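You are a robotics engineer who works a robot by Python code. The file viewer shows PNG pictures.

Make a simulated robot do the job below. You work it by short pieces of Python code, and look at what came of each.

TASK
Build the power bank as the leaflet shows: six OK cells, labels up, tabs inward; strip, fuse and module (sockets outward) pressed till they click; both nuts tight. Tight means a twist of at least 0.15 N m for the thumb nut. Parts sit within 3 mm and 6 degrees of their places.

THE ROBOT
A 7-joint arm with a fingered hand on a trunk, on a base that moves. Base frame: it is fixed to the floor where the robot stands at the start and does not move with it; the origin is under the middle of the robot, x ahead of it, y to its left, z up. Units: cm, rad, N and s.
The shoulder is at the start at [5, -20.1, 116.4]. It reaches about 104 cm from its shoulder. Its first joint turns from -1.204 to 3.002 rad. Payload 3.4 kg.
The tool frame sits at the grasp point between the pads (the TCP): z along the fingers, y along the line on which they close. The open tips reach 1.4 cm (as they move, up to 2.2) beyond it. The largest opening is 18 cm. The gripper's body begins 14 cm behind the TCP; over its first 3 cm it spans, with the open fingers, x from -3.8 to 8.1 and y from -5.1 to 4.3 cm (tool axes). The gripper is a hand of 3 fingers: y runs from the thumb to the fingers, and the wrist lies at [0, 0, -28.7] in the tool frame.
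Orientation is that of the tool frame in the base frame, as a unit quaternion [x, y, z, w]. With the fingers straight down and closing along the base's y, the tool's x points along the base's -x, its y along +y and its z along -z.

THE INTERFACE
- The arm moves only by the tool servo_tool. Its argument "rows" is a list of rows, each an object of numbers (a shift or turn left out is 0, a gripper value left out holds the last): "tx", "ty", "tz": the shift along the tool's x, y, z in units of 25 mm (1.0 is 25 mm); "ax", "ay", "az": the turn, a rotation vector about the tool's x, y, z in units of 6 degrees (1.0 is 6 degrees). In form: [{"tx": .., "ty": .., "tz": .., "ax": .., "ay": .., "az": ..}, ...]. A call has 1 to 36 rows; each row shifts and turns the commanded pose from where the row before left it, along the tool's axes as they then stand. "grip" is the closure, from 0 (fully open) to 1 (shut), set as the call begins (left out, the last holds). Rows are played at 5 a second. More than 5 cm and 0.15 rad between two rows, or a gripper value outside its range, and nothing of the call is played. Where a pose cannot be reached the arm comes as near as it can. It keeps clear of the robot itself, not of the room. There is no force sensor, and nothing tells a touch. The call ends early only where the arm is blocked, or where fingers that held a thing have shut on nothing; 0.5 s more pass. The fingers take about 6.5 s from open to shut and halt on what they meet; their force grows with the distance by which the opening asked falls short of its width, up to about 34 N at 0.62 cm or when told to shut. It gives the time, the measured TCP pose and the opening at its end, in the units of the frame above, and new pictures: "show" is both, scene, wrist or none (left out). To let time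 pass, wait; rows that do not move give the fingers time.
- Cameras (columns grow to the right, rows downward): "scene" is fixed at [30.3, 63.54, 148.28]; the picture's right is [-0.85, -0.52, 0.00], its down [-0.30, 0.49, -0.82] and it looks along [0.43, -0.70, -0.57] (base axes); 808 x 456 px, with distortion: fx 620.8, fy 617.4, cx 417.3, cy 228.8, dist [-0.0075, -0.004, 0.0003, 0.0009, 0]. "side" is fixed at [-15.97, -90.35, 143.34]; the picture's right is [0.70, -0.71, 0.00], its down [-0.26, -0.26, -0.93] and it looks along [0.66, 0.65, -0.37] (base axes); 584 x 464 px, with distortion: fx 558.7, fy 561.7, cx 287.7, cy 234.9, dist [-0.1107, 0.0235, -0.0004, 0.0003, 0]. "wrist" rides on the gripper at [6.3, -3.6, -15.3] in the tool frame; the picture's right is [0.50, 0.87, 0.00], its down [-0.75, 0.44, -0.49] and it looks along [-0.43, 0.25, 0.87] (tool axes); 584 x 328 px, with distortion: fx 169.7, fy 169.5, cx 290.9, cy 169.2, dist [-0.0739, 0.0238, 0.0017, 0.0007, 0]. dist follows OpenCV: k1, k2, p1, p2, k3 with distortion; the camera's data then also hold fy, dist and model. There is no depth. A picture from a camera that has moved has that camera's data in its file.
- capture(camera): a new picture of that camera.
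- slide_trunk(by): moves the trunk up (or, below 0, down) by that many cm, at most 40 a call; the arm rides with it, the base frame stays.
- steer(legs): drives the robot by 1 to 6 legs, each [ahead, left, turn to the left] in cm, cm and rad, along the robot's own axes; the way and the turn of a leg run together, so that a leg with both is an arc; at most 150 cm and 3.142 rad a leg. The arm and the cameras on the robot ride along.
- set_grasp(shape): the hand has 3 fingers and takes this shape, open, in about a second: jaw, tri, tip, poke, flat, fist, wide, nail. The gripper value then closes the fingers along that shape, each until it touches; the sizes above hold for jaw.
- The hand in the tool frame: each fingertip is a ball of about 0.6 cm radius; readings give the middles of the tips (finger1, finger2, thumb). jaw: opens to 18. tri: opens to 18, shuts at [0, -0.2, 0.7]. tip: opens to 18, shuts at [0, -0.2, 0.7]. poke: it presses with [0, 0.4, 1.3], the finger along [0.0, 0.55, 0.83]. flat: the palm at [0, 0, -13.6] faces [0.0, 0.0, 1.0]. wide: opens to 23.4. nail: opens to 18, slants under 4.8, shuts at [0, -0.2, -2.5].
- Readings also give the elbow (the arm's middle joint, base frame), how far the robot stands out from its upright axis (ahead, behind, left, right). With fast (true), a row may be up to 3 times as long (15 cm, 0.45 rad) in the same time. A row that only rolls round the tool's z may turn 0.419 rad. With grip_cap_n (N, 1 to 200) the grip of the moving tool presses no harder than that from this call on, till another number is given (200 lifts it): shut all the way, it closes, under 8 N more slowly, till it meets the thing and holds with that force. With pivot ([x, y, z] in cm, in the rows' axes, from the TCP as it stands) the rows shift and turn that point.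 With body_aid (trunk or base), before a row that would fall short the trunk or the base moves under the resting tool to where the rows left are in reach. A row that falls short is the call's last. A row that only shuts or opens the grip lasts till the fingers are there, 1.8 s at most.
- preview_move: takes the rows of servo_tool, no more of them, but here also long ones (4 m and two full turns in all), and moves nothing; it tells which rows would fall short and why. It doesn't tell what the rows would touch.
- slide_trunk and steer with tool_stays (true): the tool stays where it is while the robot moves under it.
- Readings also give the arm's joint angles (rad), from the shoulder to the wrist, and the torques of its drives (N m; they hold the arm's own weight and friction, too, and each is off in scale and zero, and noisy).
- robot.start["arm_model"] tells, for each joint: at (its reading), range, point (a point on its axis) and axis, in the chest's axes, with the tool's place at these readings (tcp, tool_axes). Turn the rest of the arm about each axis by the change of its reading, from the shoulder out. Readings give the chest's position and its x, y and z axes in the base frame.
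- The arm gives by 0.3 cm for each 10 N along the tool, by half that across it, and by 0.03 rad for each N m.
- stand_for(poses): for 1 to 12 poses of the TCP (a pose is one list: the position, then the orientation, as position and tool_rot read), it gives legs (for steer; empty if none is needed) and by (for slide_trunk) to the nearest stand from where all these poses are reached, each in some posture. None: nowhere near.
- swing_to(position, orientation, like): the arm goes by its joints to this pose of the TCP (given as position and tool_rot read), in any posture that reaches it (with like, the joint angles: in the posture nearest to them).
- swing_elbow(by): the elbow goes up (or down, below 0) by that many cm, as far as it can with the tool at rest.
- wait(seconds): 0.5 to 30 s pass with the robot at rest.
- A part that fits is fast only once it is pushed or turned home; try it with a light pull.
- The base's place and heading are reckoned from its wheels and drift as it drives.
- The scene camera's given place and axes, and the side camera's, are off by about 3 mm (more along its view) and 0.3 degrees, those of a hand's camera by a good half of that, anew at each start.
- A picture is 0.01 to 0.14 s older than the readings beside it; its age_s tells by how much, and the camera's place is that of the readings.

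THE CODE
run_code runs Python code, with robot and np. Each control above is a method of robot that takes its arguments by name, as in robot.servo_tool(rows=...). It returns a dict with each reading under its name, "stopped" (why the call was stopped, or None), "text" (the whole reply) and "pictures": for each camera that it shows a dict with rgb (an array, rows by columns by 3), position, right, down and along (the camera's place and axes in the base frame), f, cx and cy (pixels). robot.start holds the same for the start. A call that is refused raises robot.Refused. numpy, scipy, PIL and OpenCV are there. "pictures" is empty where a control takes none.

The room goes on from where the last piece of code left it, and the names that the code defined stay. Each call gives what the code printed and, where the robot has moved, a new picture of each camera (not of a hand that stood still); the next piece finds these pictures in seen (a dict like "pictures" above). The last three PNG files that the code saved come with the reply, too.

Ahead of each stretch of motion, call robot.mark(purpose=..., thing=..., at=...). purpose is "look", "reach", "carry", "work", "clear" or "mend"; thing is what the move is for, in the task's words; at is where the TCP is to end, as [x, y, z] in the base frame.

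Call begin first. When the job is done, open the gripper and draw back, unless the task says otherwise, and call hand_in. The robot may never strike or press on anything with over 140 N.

Request:
begin()

```text
The code runs in /workdir/runs/start0.
time_s: 0.0
position: [40.9, -17.06, 117.14]
tool_rot: [-0.001, 1.0, 0.0, 0.0]
grip_width: 17.99
shape: jaw
fingertips: [[8.3, 4.75, 0.73], [-8.28, 4.71, 0.7], [0.01, -9.63, 0.73]]
joint angles: [-0.068, 2.567, 0.483, 1.868, -0.593, 1.426, 2.138]
joint torques: [12.57, 6.2, 5.61, -5.63, 0.67, -0.12, 0.01]
elbow: [13.16, -40.13, 148.64]
trunk travel left (down, up): [-27.1, 27.1]
robot x, y, heading: [-0.17, -0.27, 0.003]
stands out: [50.2, 25.5, 23.5, 48.8]
chest position: [3.28, -0.42, 116.45]
chest axes: [[0.9948, 0.0004, -0.1018], [0.0, 1.0, 0.004], [0.1018, -0.004, 0.9948]]
at 0 s; pictures: scene, wrist, side
```

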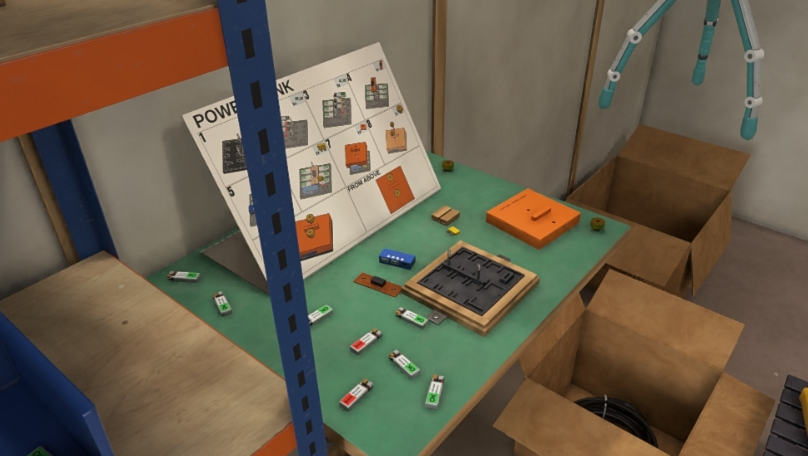

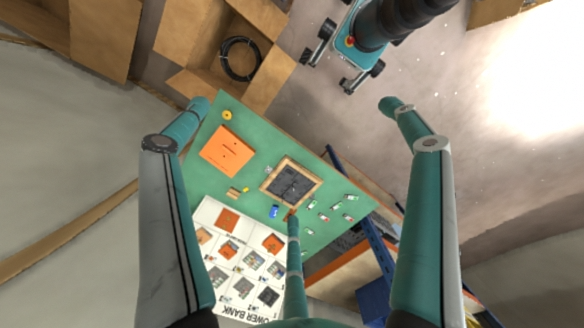

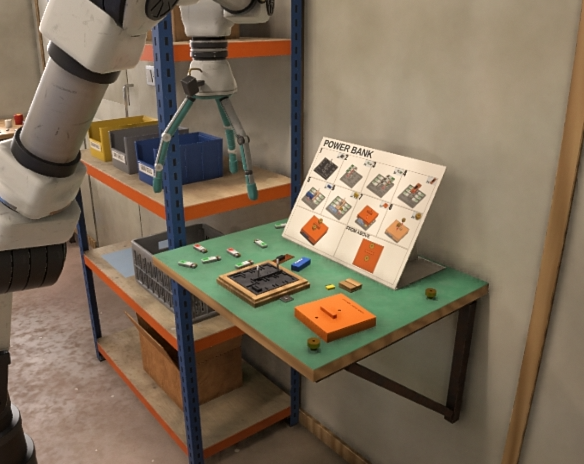

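```python
import cv2, json
from PIL import Image
print(robot.start.keys())
print(robot.start["arm_model"])
P0=robot.start["pictures"]
for k,v in P0.items():
    print(k,{a:(b if a!='rgb' else b.shape) for a,b in v.items()})
def crop(img,box,s,name):
    x0,y0,x1,y1=box
    c=img[y0:y1,x0:x1]
    c=cv2.resize(c,None,fx=s,fy=s,interpolation=cv2.INTER_CUBIC)
    Image.fromarray(c).save(name)
crop(P0['scene']['rgb'],(170,30,460,300),4,'a.png')
crop(P0['side']['rgb'],(270,125,460,295),6,'b.png')
crop(P0['scene']['rgb'],(330,150,630,350),4,'c.png')
```

```text
dict_keys(['stopped', 'text', 'time_s', 'position', 'tool_rot', 'grip_width', 'shape', 'fingertips', 'joint angles', 'joint torques', 'elbow', 'trunk travel left (down, up)', 'robot x, y, heading', 'stands out', 'chest position', 'chest axes', 'pictures', 'arm_model'])
{'at': [-0.06737, 2.5672, 0.48258, 1.86733, -0.59411, 1.42541, 2.1382], 'range': [[-1.15192, 2.96706], [-0.40143, 2.56563], [-2.56563, 2.56563], [0.03491, 2.51327], [-2.86234, 2.86234], [-2.00713, 2.00713], [-3.00197, 3.00197]], 'point': [[1.71, -12.14, 0.09], [1.71, -19.63, 0.12], [2.33, -25.87, 9.81], [6.69, -39.16, 33.05], [17.3, -34.42, 35.12], [34.18, -16.01, 33.24], [34.75, -16.04, 27.77]], 'axis': [[-0.0004, -1.0, 0.004], [-0.9979, 0.0007, 0.0649], [0.0542, -0.5401, 0.8399], [-0.4316, 0.7458, 0.5075], [0.8453, 0.5308, -0.0611], [-0.5339, 0.8433, -0.0607], [0.1033, -0.0062, -0.9946]], 'slides': [False, False, False, False, False, False, False], 'tcp': [37.15, -16.18, 4.67], 'tool_axes': [[-0.9947, 0.0001, -0.1033], [0.0007, 1.0, -0.0062], [0.1033, -0.0062, -0.9946]]}
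scene {'position': array([ 30.3 ,  63.54, 148.28]), 'right': array([-0.8534, -0.5213,  0.    ]), 'down': array([-0.297 ,  0.4863, -0.8218]), 'along': array([ 0.4284, -0.7013, -0.5698]), 'f': 620.8, 'cx': 417.3, 'cy': 228.8, 'fy': 617.4, 'dist': array([-0.0075, -0.004 ,  0.0003,  0.0009,  0.    ]), 'model': 'radial', 'age_s': 0.047, 'rgb': (456, 808, 3)}
wrist {'position': array([ 34.66, -20.8 , 132.37]), 'right': array([-0.4998,  0.8662,  0.0025]), 'down': array([0.7544, 0.4339, 0.4924]), 'along': array([ 0.4255,  0.2479, -0.8703]), 'f': 169.7, 'cx': 290.9, 'cy': 169.2, 'fy': 169.5, 'dist': array([-0.0739,  0.0238,  0.0017,  0.0007,  0.    ]), 'model': 'radial', 'age_s': 0.031, 'rgb': (328, 584, 3)}
side {'position': array([-15.97, -90.35, 143.34]), 'right': array([ 0.7013, -0.7128,  0.    ]), 'down': array([-0.2607, -0.2565, -0.9307]), 'along': array([ 0.6635,  0.6528, -0.3657]), 'f': 558.7, 'cx': 287.7, 'cy': 234.9, 'fy': 561.7, 'dist': array([-0.1107,  0.0235, -0.0004,  0.0003,  0.    ]), 'model': 'radial', 'age_s': 0.043, 'rgb': (464, 584, 3)}
at 0 s; pictures: a.png, b.png, c.png
```

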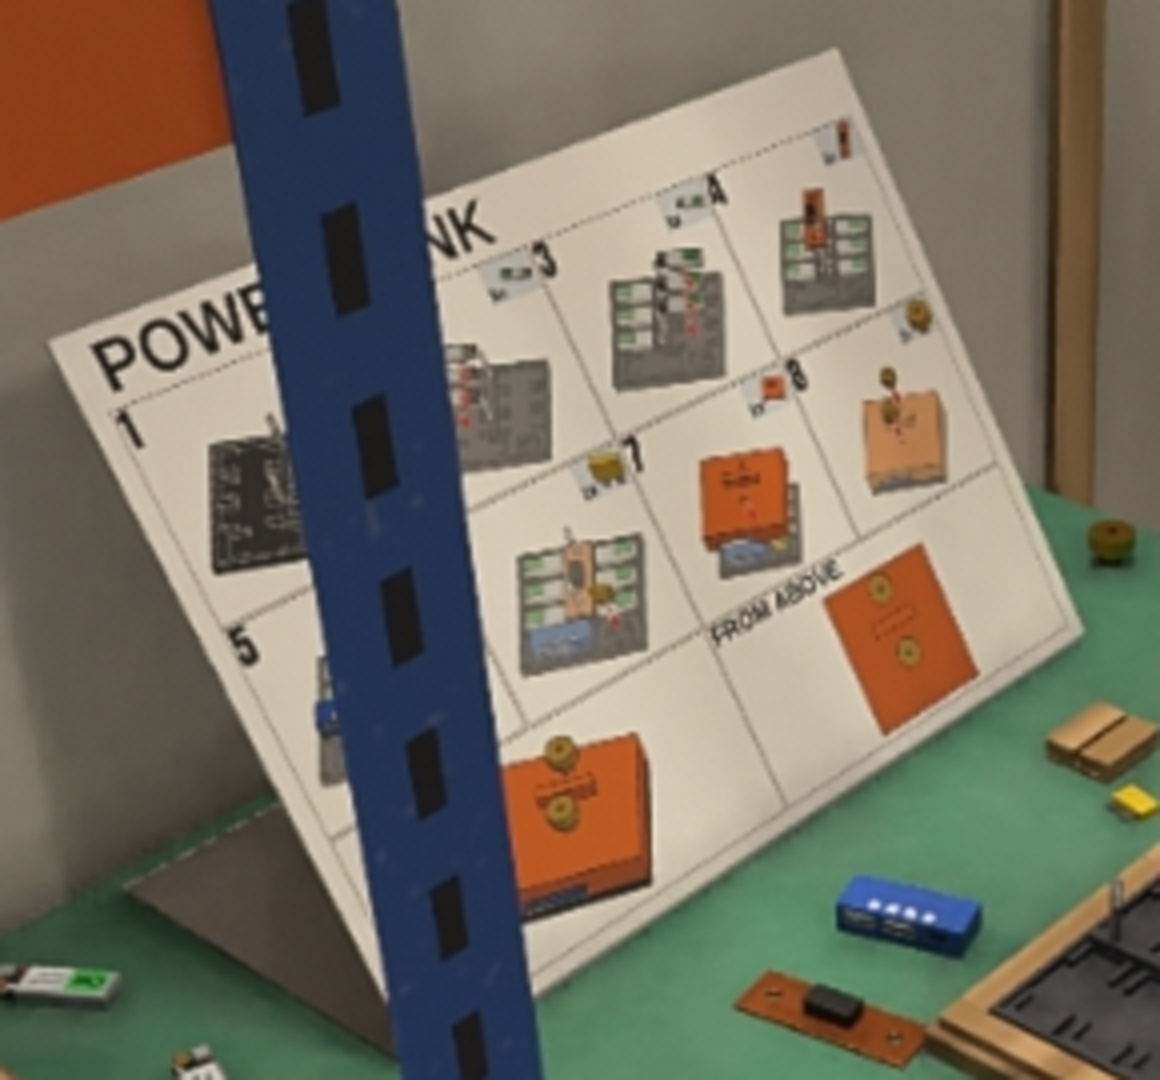

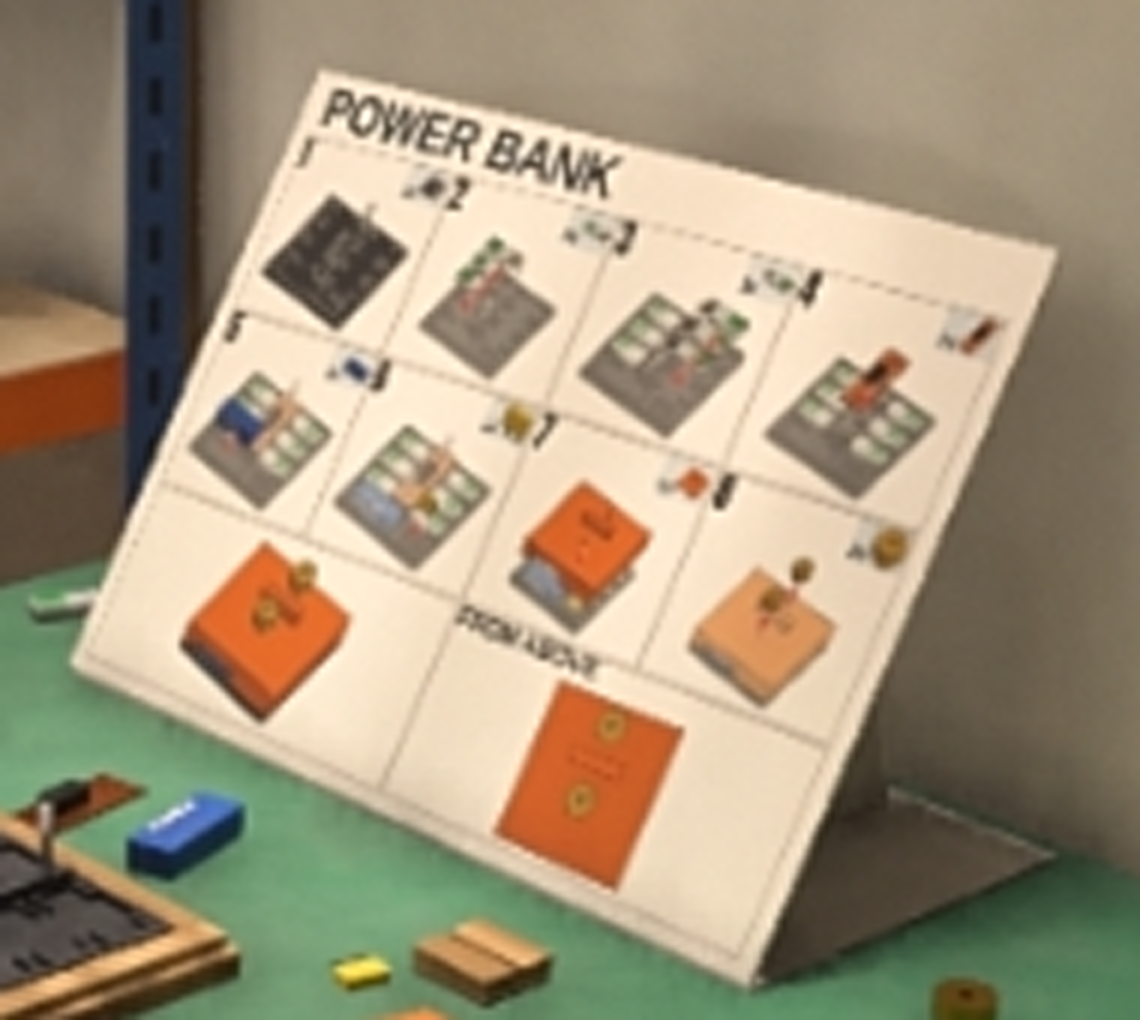

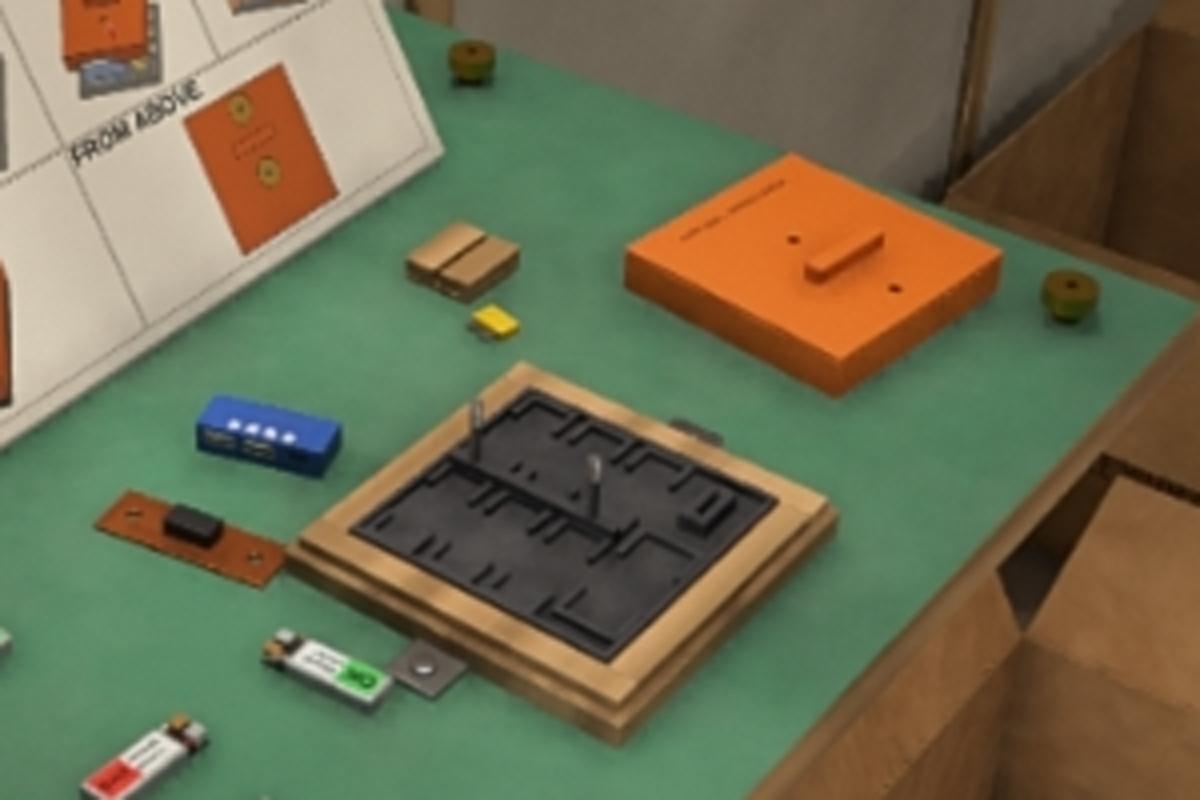

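```python
from scipy.spatial.transform import Rotation as Rot
def Kof(c): return np.array([[c['f'],0,c['cx']],[0,c.get('fy',c['f']),c['cy']],[0,0,1.]])
def Rof(c): return np.array([c['right'],c['down'],c['along']],float)
def ray(c,uv):
    p=cv2.undistortPointsIter(np.array(uv,float).reshape(-1,1,2),Kof(c),np.array(c['dist'],float),None,None,(3,100,1e-9)).reshape(-1,2)
    d=np.c_[p,np.ones(len(p))]@Rof(c)
    d/=np.linalg.norm(d,axis=1,keepdims=True)
    return d if np.ndim(uv)>1 else d[0]
def proj(c,X):
    X=np.asarray(X,float); q=(X.reshape(-1,3)-c['position'])@Rof(c).T
    x=q[:,0]/q[:,2]; y=q[:,1]/q[:,2]; k1,k2,p1,p2,k3=c['dist']; r2=x*x+y*y
    s=1+k1*r2+k2*r2**2+k3*r2**3
    u=x*s+2*p1*x*y+p2*(r2+2*x*x); v=y*s+p1*(r2+2*y*y)+2*p2*x*y
    o=np.c_[c['f']*u+c['cx'],c['fy']*v+c['cy']]
    return o.reshape(X.shape[:-1]+(2,))
def onz(c,uv,z):
    d=ray(c,uv); o=np.array(c['position'])
    return o+d*((z-o[2])/d[...,2])[...,None]
def tri(*pairs):
    A=np.zeros((3,3)); b=np.zeros(3); L=[]
    for c,uv in pairs:
        d=ray(c,uv); M=np.eye(3)-np.outer(d,d); A+=M; b+=M@c['position']; L.append((M,c['position']))
    X=np.linalg.solve(A,b)
    return X,[round(float(np.linalg.norm(M@(X-o))),2) for M,o in L]
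def gcrop(img,box,s,name=None,step=10,gain=1.0,gamma=1.0):
    x0,y0,x1,y1=box
    c=img[y0:y1,x0:x1].astype(np.float32)
    c=cv2.resize(c,None,fx=s,fy=s,interpolation=cv2.INTER_CUBIC)
    c=(255*(np.clip(c*gain,0,255)/255)**gamma).astype(np.uint8).copy()
    for u in range((x0+step-1)//step*step,x1,step):
        X=int((u-x0+.5)*s); cv2.line(c,(X,0),(X,8),(255,255,0),1); cv2.putText(c,str(u),(X-12,20),0,.4,(255,255,0),1)
    for v in range((y0+step-1)//step*step,y1,step):
        Y=int((v-y0+.5)*s); cv2.line(c,(0,Y),(8,Y),(255,255,0),1); cv2.putText(c,str(v),(10,Y+4),0,.4,(255,255,0),1)
    if name: Image.fromarray(c).save(name)
    return c
def avg(cam,n=8):
    L=[robot.capture(camera=cam)['pictures'][cam] for i in range(n)]
    c=dict(L[0]); st=np.array([l['rgb'].astype(np.float32) for l in L])
    c['rgb']=st.mean(0); c['sd']=st.std(0).mean()
    return c
S0=avg('scene'); D0=avg('side'); W0=avg('wrist')
print(S0['sd'],D0['sd'],W0['sd'])
gcrop(D0['rgb'],(150,220,390,370),6,'a.png')
gcrop(W0['rgb'],(180,85,390,328),5,'b.png')
gcrop(S0['rgb'],(150,250,470,420),4,'c.png',step=20)
print(robot.capture(camera='scene')['text'])
```

```text
0.69034404 0.69488704 4.798471
taken
at 0 s; pictures: a.png, b.png, c.png
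```

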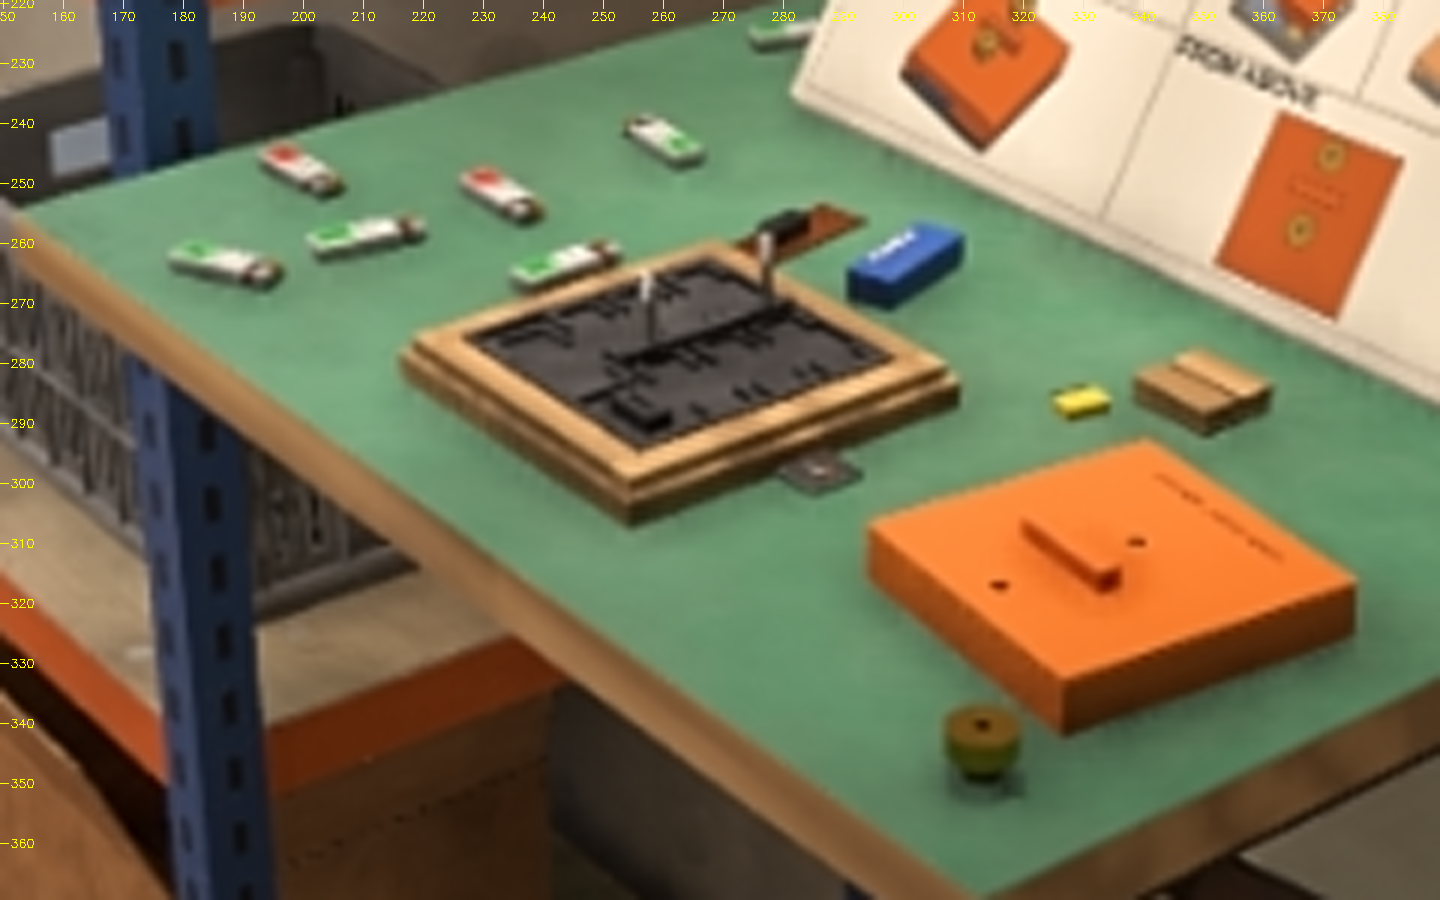

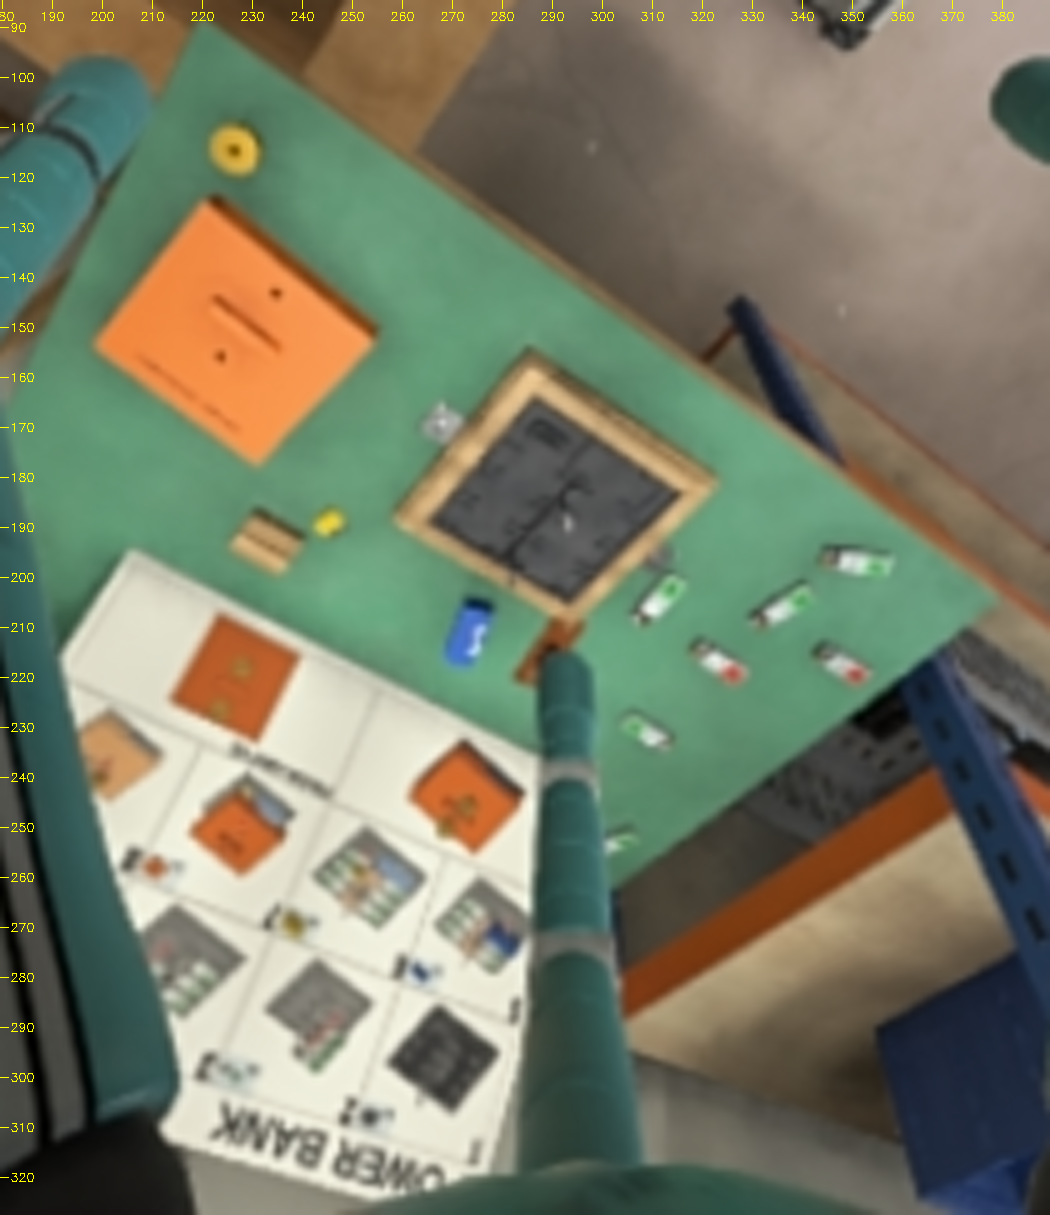

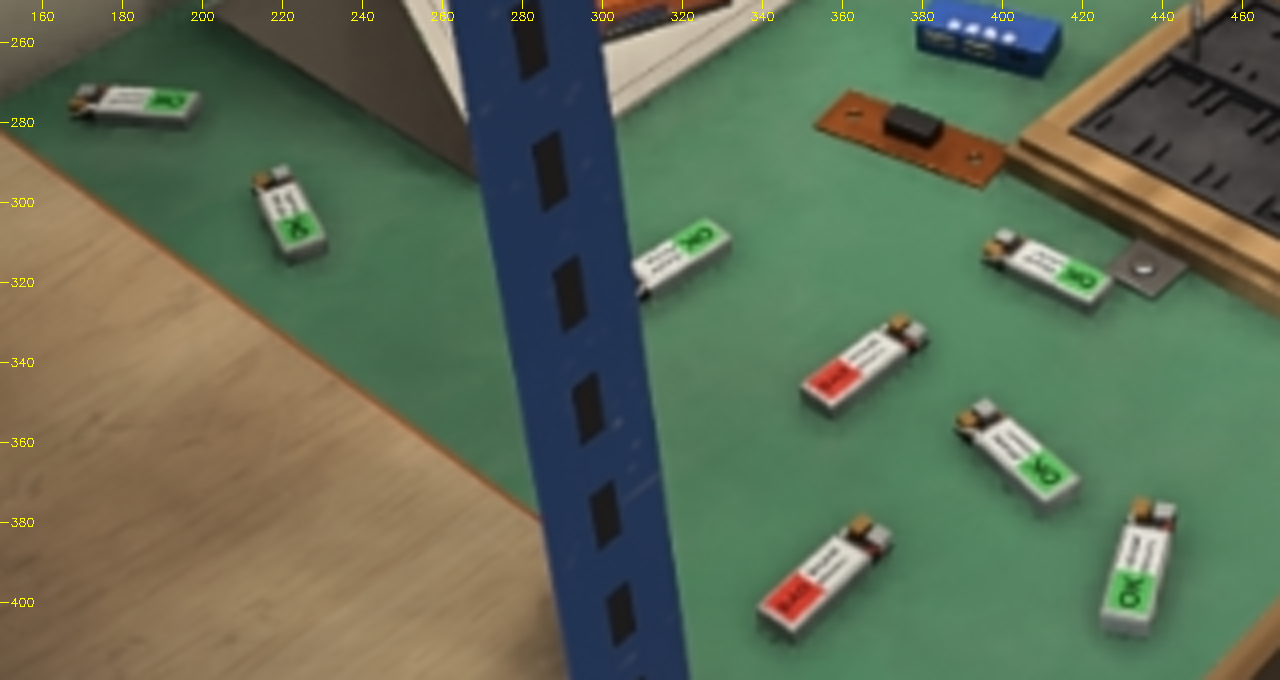

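```python
gcrop(S0['rgb'],(395,230,545,340),9,'a.png',gamma=0.7)
gcrop(S0['rgb'],(420,150,640,255),6,'b.png')
gcrop(D0['rgb'],(210,245,370,315),9,'c.png',gamma=0.7)
```

```text
at 0 s; pictures: a.png, b.png, c.png
```

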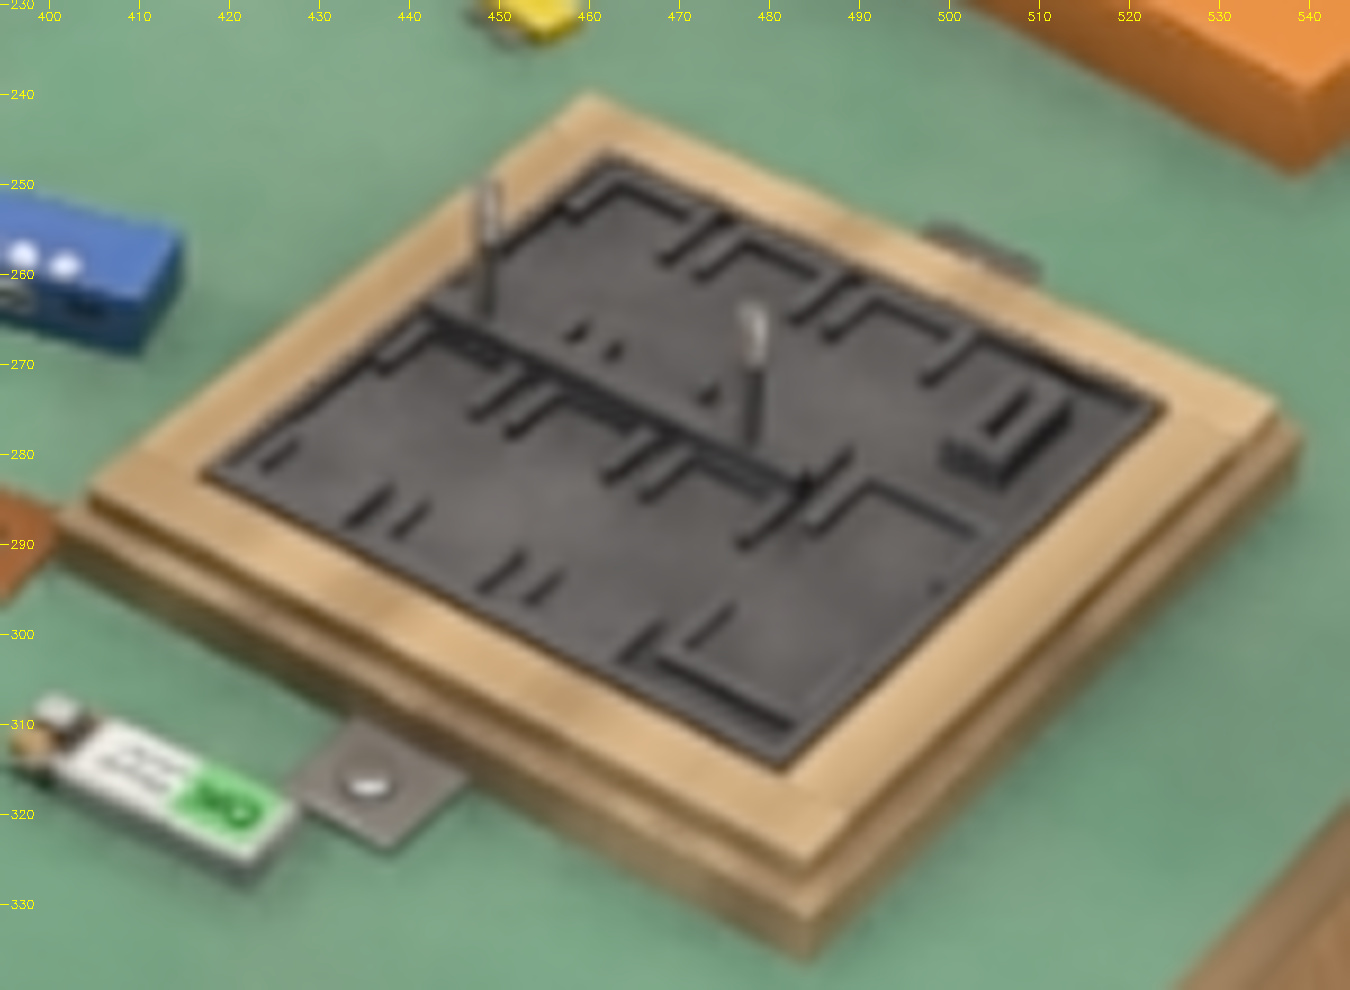

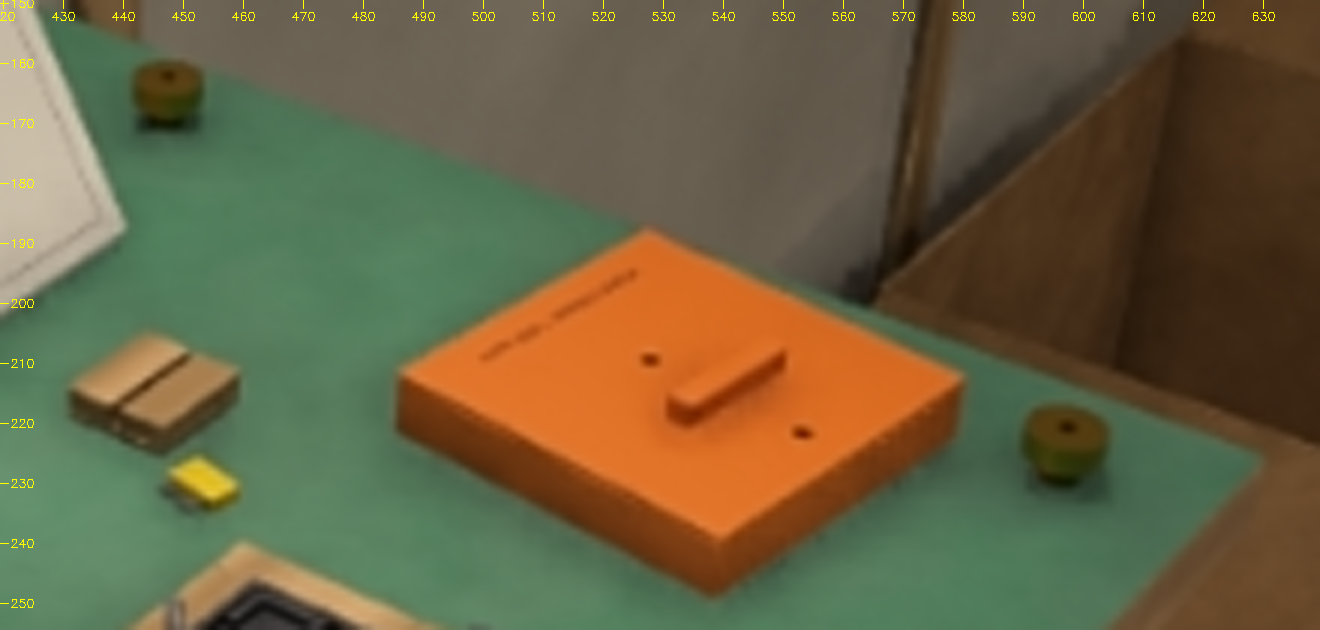

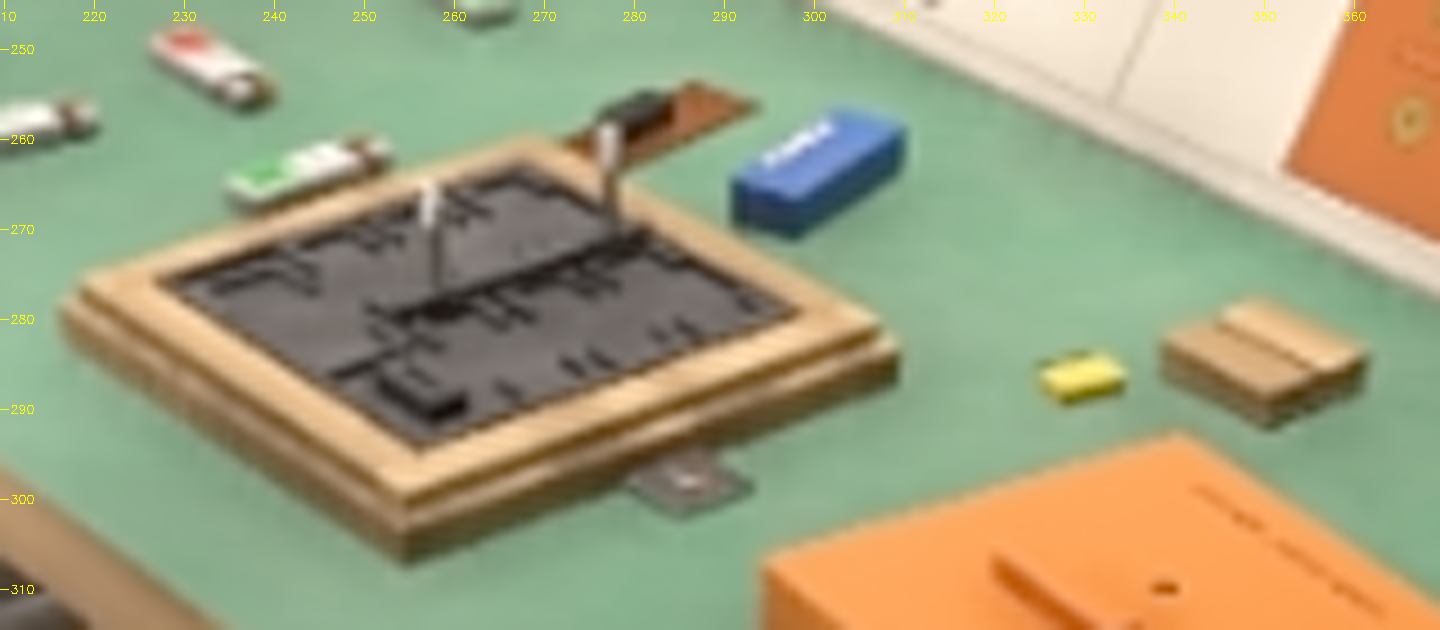

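```python
def px(box0,s,X,Y): return (box0[0]+X/s-.5, box0[1]+Y/s-.5)
sa=lambda X,Y:px((395,230),9,X,Y); sb=lambda X,Y:px((420,150),6,X,Y); dc=lambda X,Y:px((210,245),9,X,Y); da=lambda X,Y:px((150,220),6,X,Y); wb=lambda X,Y:px((180,85),5,X,Y)
corr={
'tray_nl':(sa(783,774),dc(153,283),wb(684,493)),
'tray_nr':(sa(1170,408),dc(421,453),wb(535,396)),
'tray_fr':(sa(607,148),dc(805,312),wb(428,522)),
'tray_fl':(sa(197,475),dc(527,161),wb(568,603)),
'cov_nl':(sb(722,538),da(867,527),wb(378,343)),
'cov_nr':(sb(966,378),da(1066,681),wb(206,200)),
'cov_fr':(sb(649,228),da(1357,583),wb(93,345)),
'cov_fl':(sb(398,373),da(1147,437),wb(258,466)),
'hole_n':(sb(803,433),da(1000,585),wb(276,293)),
'hole_f':(sb(650,360),da(1137,542),wb(221,356)),
'nut1':(sb(1067,427),da(982,724),wb(234,150)),
'table_nr':(sb(1266,459),da(985,897),wb(201,20)),
'stud_n':(sa(753,308),dc(430,188),wb(567,524)),
'stud_f':(sa(487,182),dc(608,126),wb(511,582)),
}
for k,(a,b,c) in corr.items():
    print(k,*[ (np.round(x,2),e) for x,e in (tri((S0,a),(D0,b)),tri((S0,a),(D0,b),(W0,c)))])
```

```text
tray_nl (array([57.26,  1.9 , 87.03]), [0.27, 0.27]) (array([57.25,  1.86, 87.01]), [0.26, 0.29, 0.05])
tray_nr (array([ 55.71, -10.  ,  87.05]), [0.29, 0.29]) (array([ 55.75, -10.  ,  87.06]), [0.32, 0.26, 0.07])
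tray_fr (array([ 67.58, -11.51,  87.2 ]), [0.27, 0.27]) (array([ 67.53, -11.53,  87.17]), [0.23, 0.31, 0.09])
tray_fl (array([69.18,  0.42, 87.08]), [0.28, 0.28]) (array([69.15,  0.25, 86.98]), [0.26, 0.37, 0.22])
cov_nl (array([ 57.2 , -19.94,  87.28]), [0.25, 0.25]) (array([ 57.22, -19.81,  87.29]), [0.25, 0.28, 0.13])
cov_nr (array([ 54.18, -31.5 ,  87.35]), [0.33, 0.33]) (array([ 54.17, -31.41,  87.33]), [0.29, 0.38, 0.12])
cov_fr (array([ 65.62, -34.5 ,  87.43]), [0.25, 0.25]) (array([ 65.64, -34.46,  87.42]), [0.25, 0.26, 0.05])
cov_fl (array([ 68.76, -22.8 ,  87.42]), [0.33, 0.33]) (array([ 68.75, -22.82,  87.42]), [0.32, 0.33, 0.03])
hole_n (array([ 57.2 , -26.03,  87.41]), [0.3, 0.3]) (array([ 57.2 , -26.02,  87.41]), [0.3, 0.3, 0.01])
hole_f (array([ 62.61, -27.43,  87.39]), [0.32, 0.32]) (array([ 62.59, -27.44,  87.38]), [0.3, 0.33, 0.04])
nut1 (array([ 50.86, -30.95,  87.04]), [0.32, 0.32]) (array([ 50.88, -30.95,  87.04]), [0.34, 0.3, 0.05])
table_nr (array([ 45.95, -35.42,  85.15]), [0.45, 0.45]) (array([ 46.04, -35.31,  85.13]), [0.5, 0.42, 0.14])
stud_n (array([61.22, -4.56, 90.55]), [0.19, 0.19]) (array([61.14, -4.68, 90.48]), [0.15, 0.28, 0.21])
stud_f (array([66.75, -5.27, 90.67]), [0.25, 0.25]) (array([66.71, -5.44, 90.59]), [0.23, 0.33, 0.21])
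at 0 s; pictures: none, as the robot has not moved
```

```python
def ortho(c,ctr,half,z,ppc,name=None,ang=0.,gamma=1.,step=1,grid=False,gain=1.):
    # picture up = local x, picture left = local y
    hx,hy=half if np.ndim(half) else (half,half)
    H=int(2*hx*ppc); W=int(2*hy*ppc)
    a=hx-(np.arange(H)+.5)/ppc; b=hy-(np.arange(W)+.5)/ppc
    A,B=np.meshgrid(a,b,indexing='ij'); ca,sn=np.cos(ang),np.sin(ang)
    X=np.stack([ctr[0]+A*ca-B*sn,ctr[1]+A*sn+B*ca,np.full_like(A,z)],-1)
    uv=proj(c,X).astype(np.float32)
    im=cv2.remap(c['rgb'].astype(np.float32),uv[...,0],uv[...,1],cv2.INTER_CUBIC)
    im=(255*(np.clip(im*gain,0,255)/255)**gamma).astype(np.uint8).copy()
    if step:
        for t in np.arange(-int(hy/step)*step,hy,step):
            x=int((hy-t)*ppc); cv2.line(im,(x,0),(x,8),(255,255,0),1); cv2.putText(im,'%g'%t,(x-8,20),0,.4,(255,255,0),1)
            if grid:
                for s in np.arange(-int(hx/step)*step,hx,step): cv2.circle(im,(x,int((hx-s)*ppc)),1,(255,255,0),-1)
        for t in np.arange(-int(hx/step)*step,hx,step):
            y=int((hx-t)*ppc); cv2.line(im,(0,y),(8,y),(255,255,0),1); cv2.putText(im,'%g'%t,(10,y+4),0,.4,(255,255,0),1)
    if name: Image.fromarray(im).save(name)
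    return im
ortho(S0,(75,0),(32,42),85.7,16,'a.png',step=5,grid=True)
# leaflet plane
sA=lambda X,Y:px((170,30),4,X,Y); dB=lambda X,Y:px((270,125),6,X,Y)
LT,_=tri((S0,sA(50,342)),(D0,dB(320,70))); RT,_=tri((S0,sA(837,47)),(D0,dB(1058,250))); RB,_=tri((S0,sA(1083,628)),(D0,dB(750,990)))
LB=LT+RB-RT
print(LT,RT,RB,LB)
def leaf(c,W=1500):
    H=int(W*np.linalg.norm(LB-LT)/np.linalg.norm(RT-LT))
    u,v=np.meshgrid(np.linspace(0,1,W),np.linspace(0,1,H))
    X=LT+u[...,None]*(RT-LT)+v[...,None]*(LB-LT)
    uv=proj(c,X).astype(np.float32)
    return np.clip(cv2.remap(c['rgb'].astype(np.float32),uv[...,0],uv[...,1],cv2.INTER_LANCZOS4),0,255).astype(np.uint8)
Image.fromarray(leaf(S0)).save('b.png'); Image.fromarray(leaf(D0)).save('c.png')
```

```text
[101.34652698  11.39712865 111.75460398] [ 96.00418456 -30.22341    111.78553847] [ 81.29669776 -28.49694166  85.71275946] [86.63904018 13.12359699 85.68182497]
at 0 s; pictures: a.png, b.png, c.png
```

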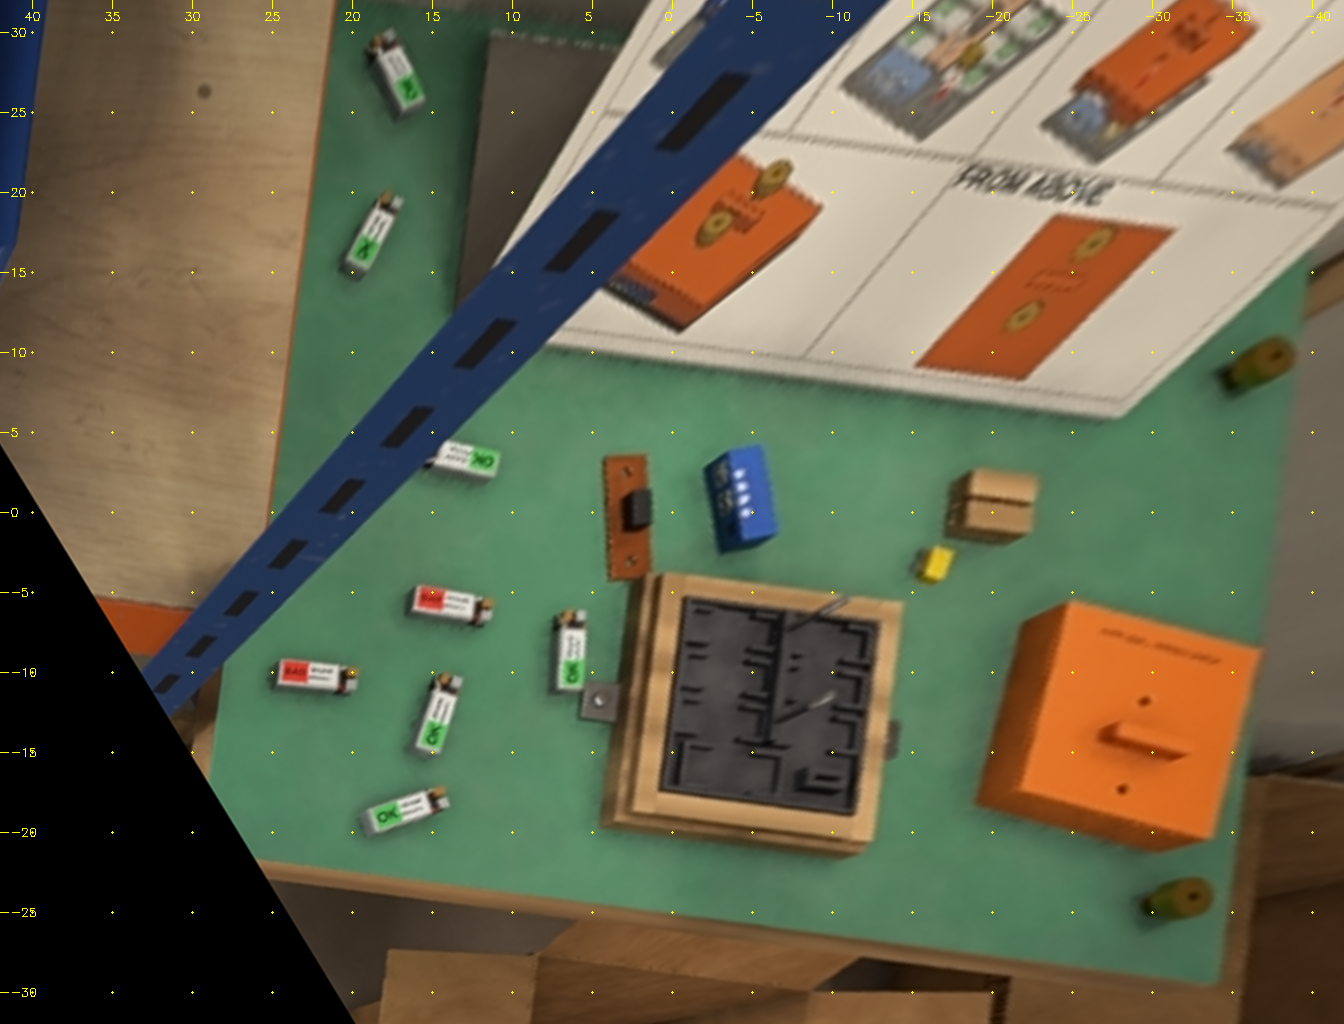

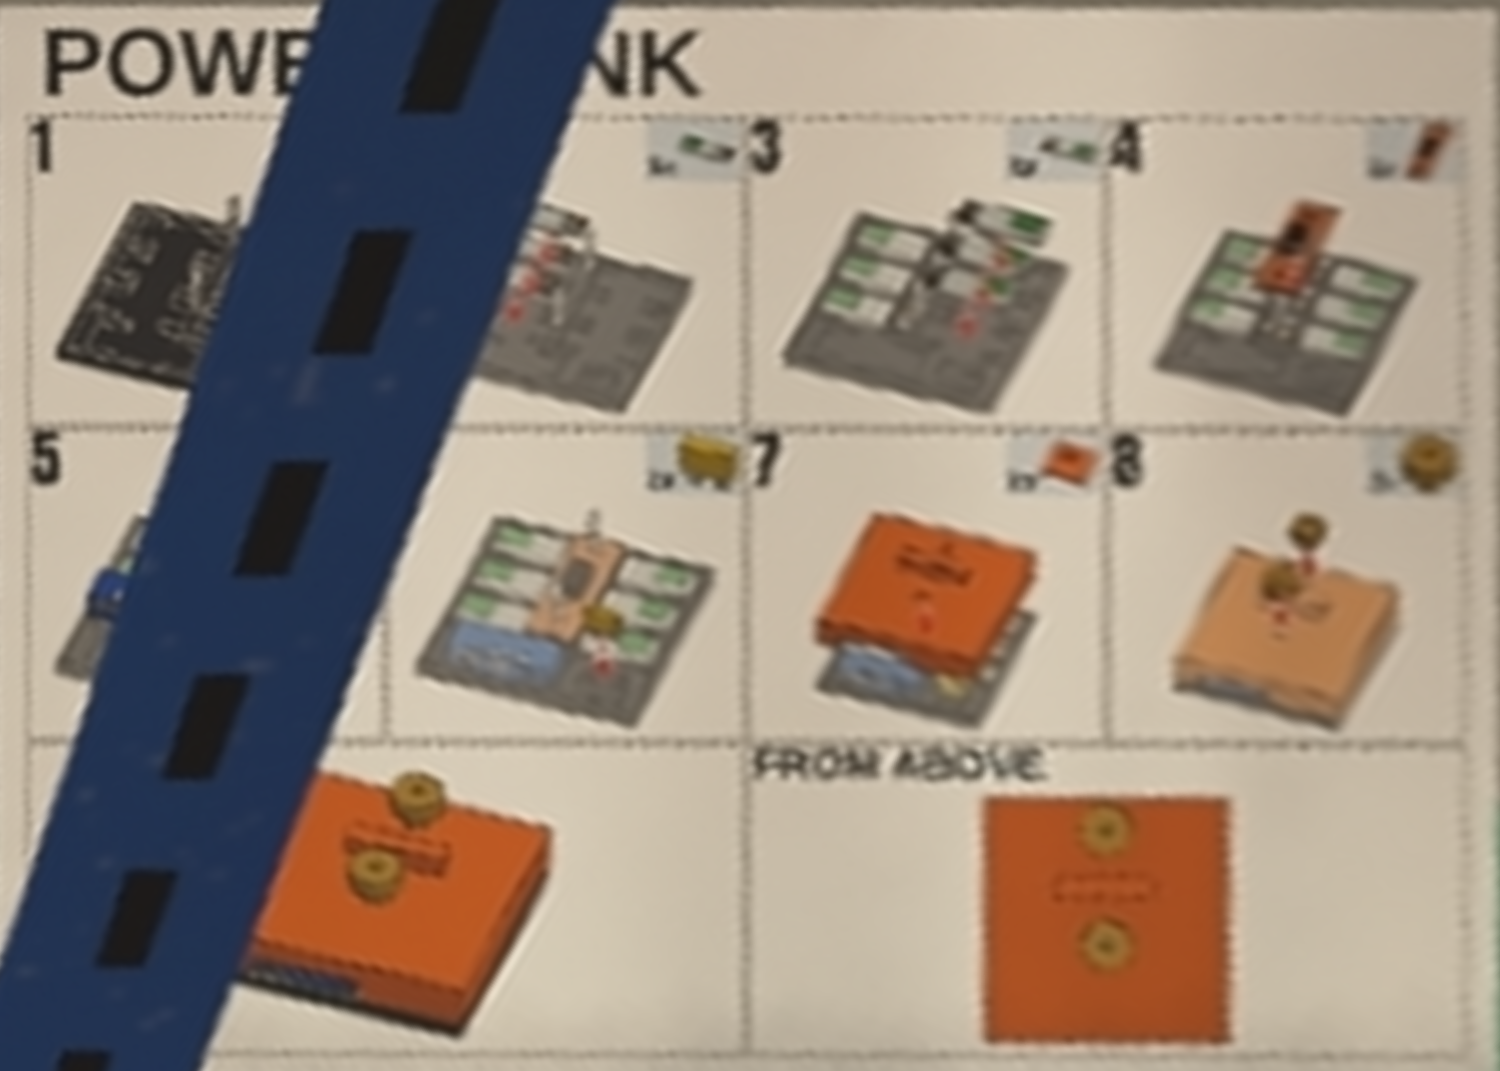

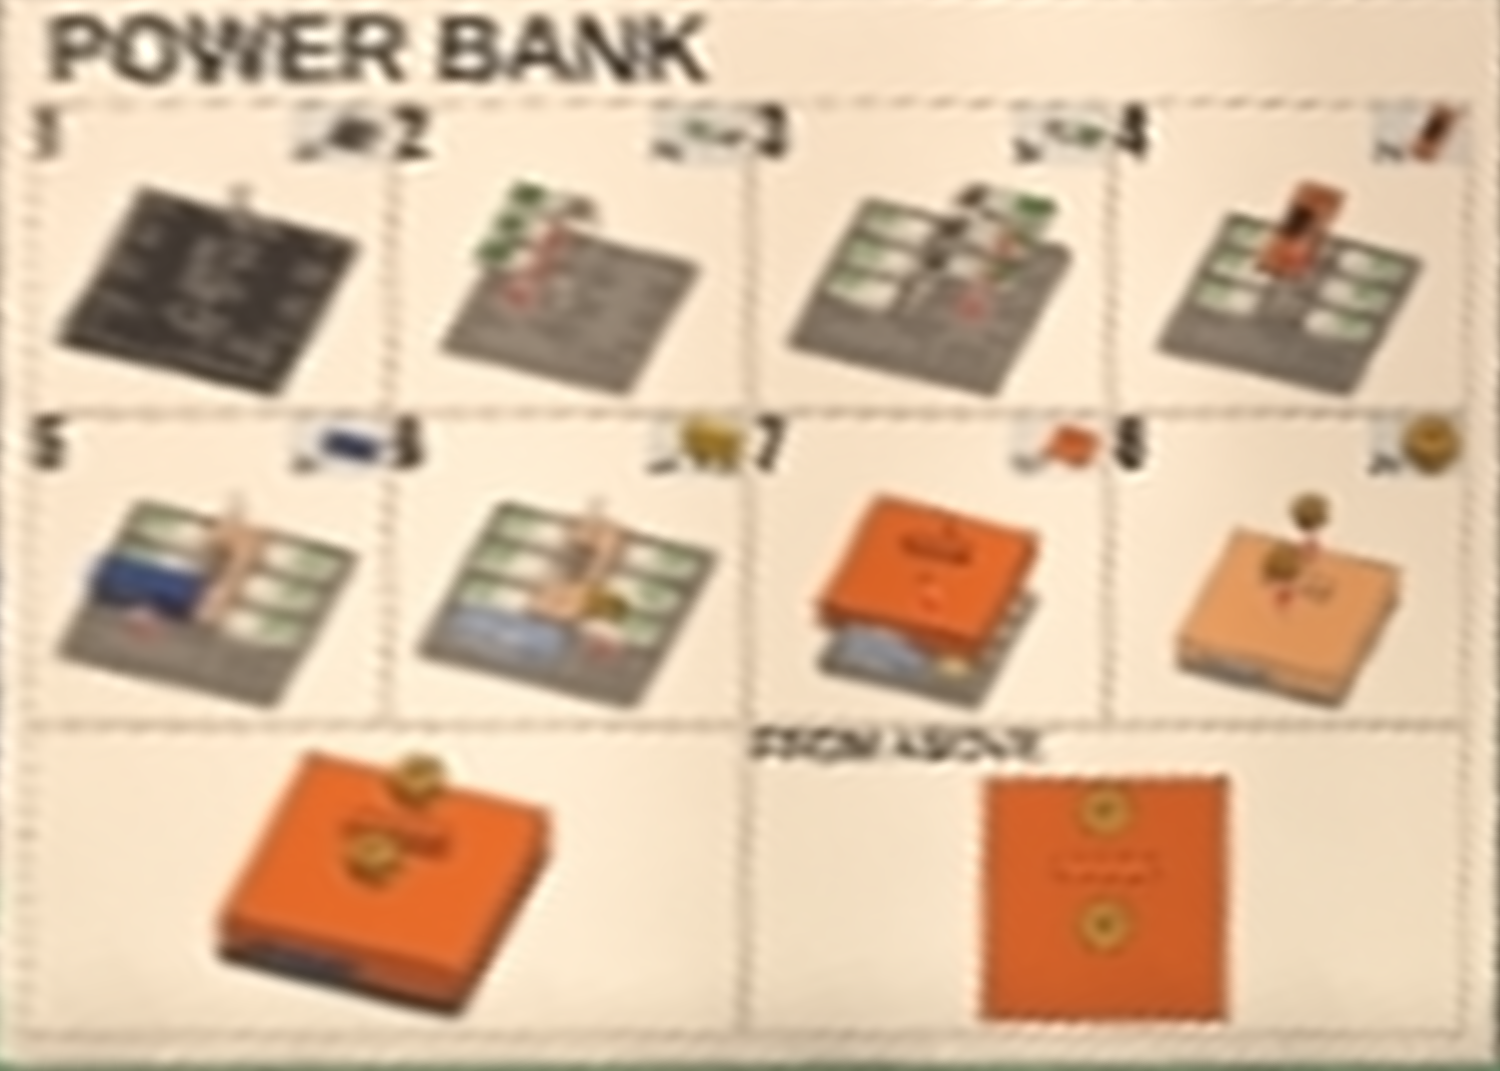

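```python
gcrop(S0['rgb'],(585,0,785,150),7,'a.png')
gcrop(D0['rgb'],(0,0,584,464),2.5,'b.png',step=20,gamma=.8)
gcrop(W0['rgb'],(0,0,584,328),2.5,'c.png',step=20,gamma=.8)
```

```text
at 0 s; pictures: a.png, b.png, c.png
```

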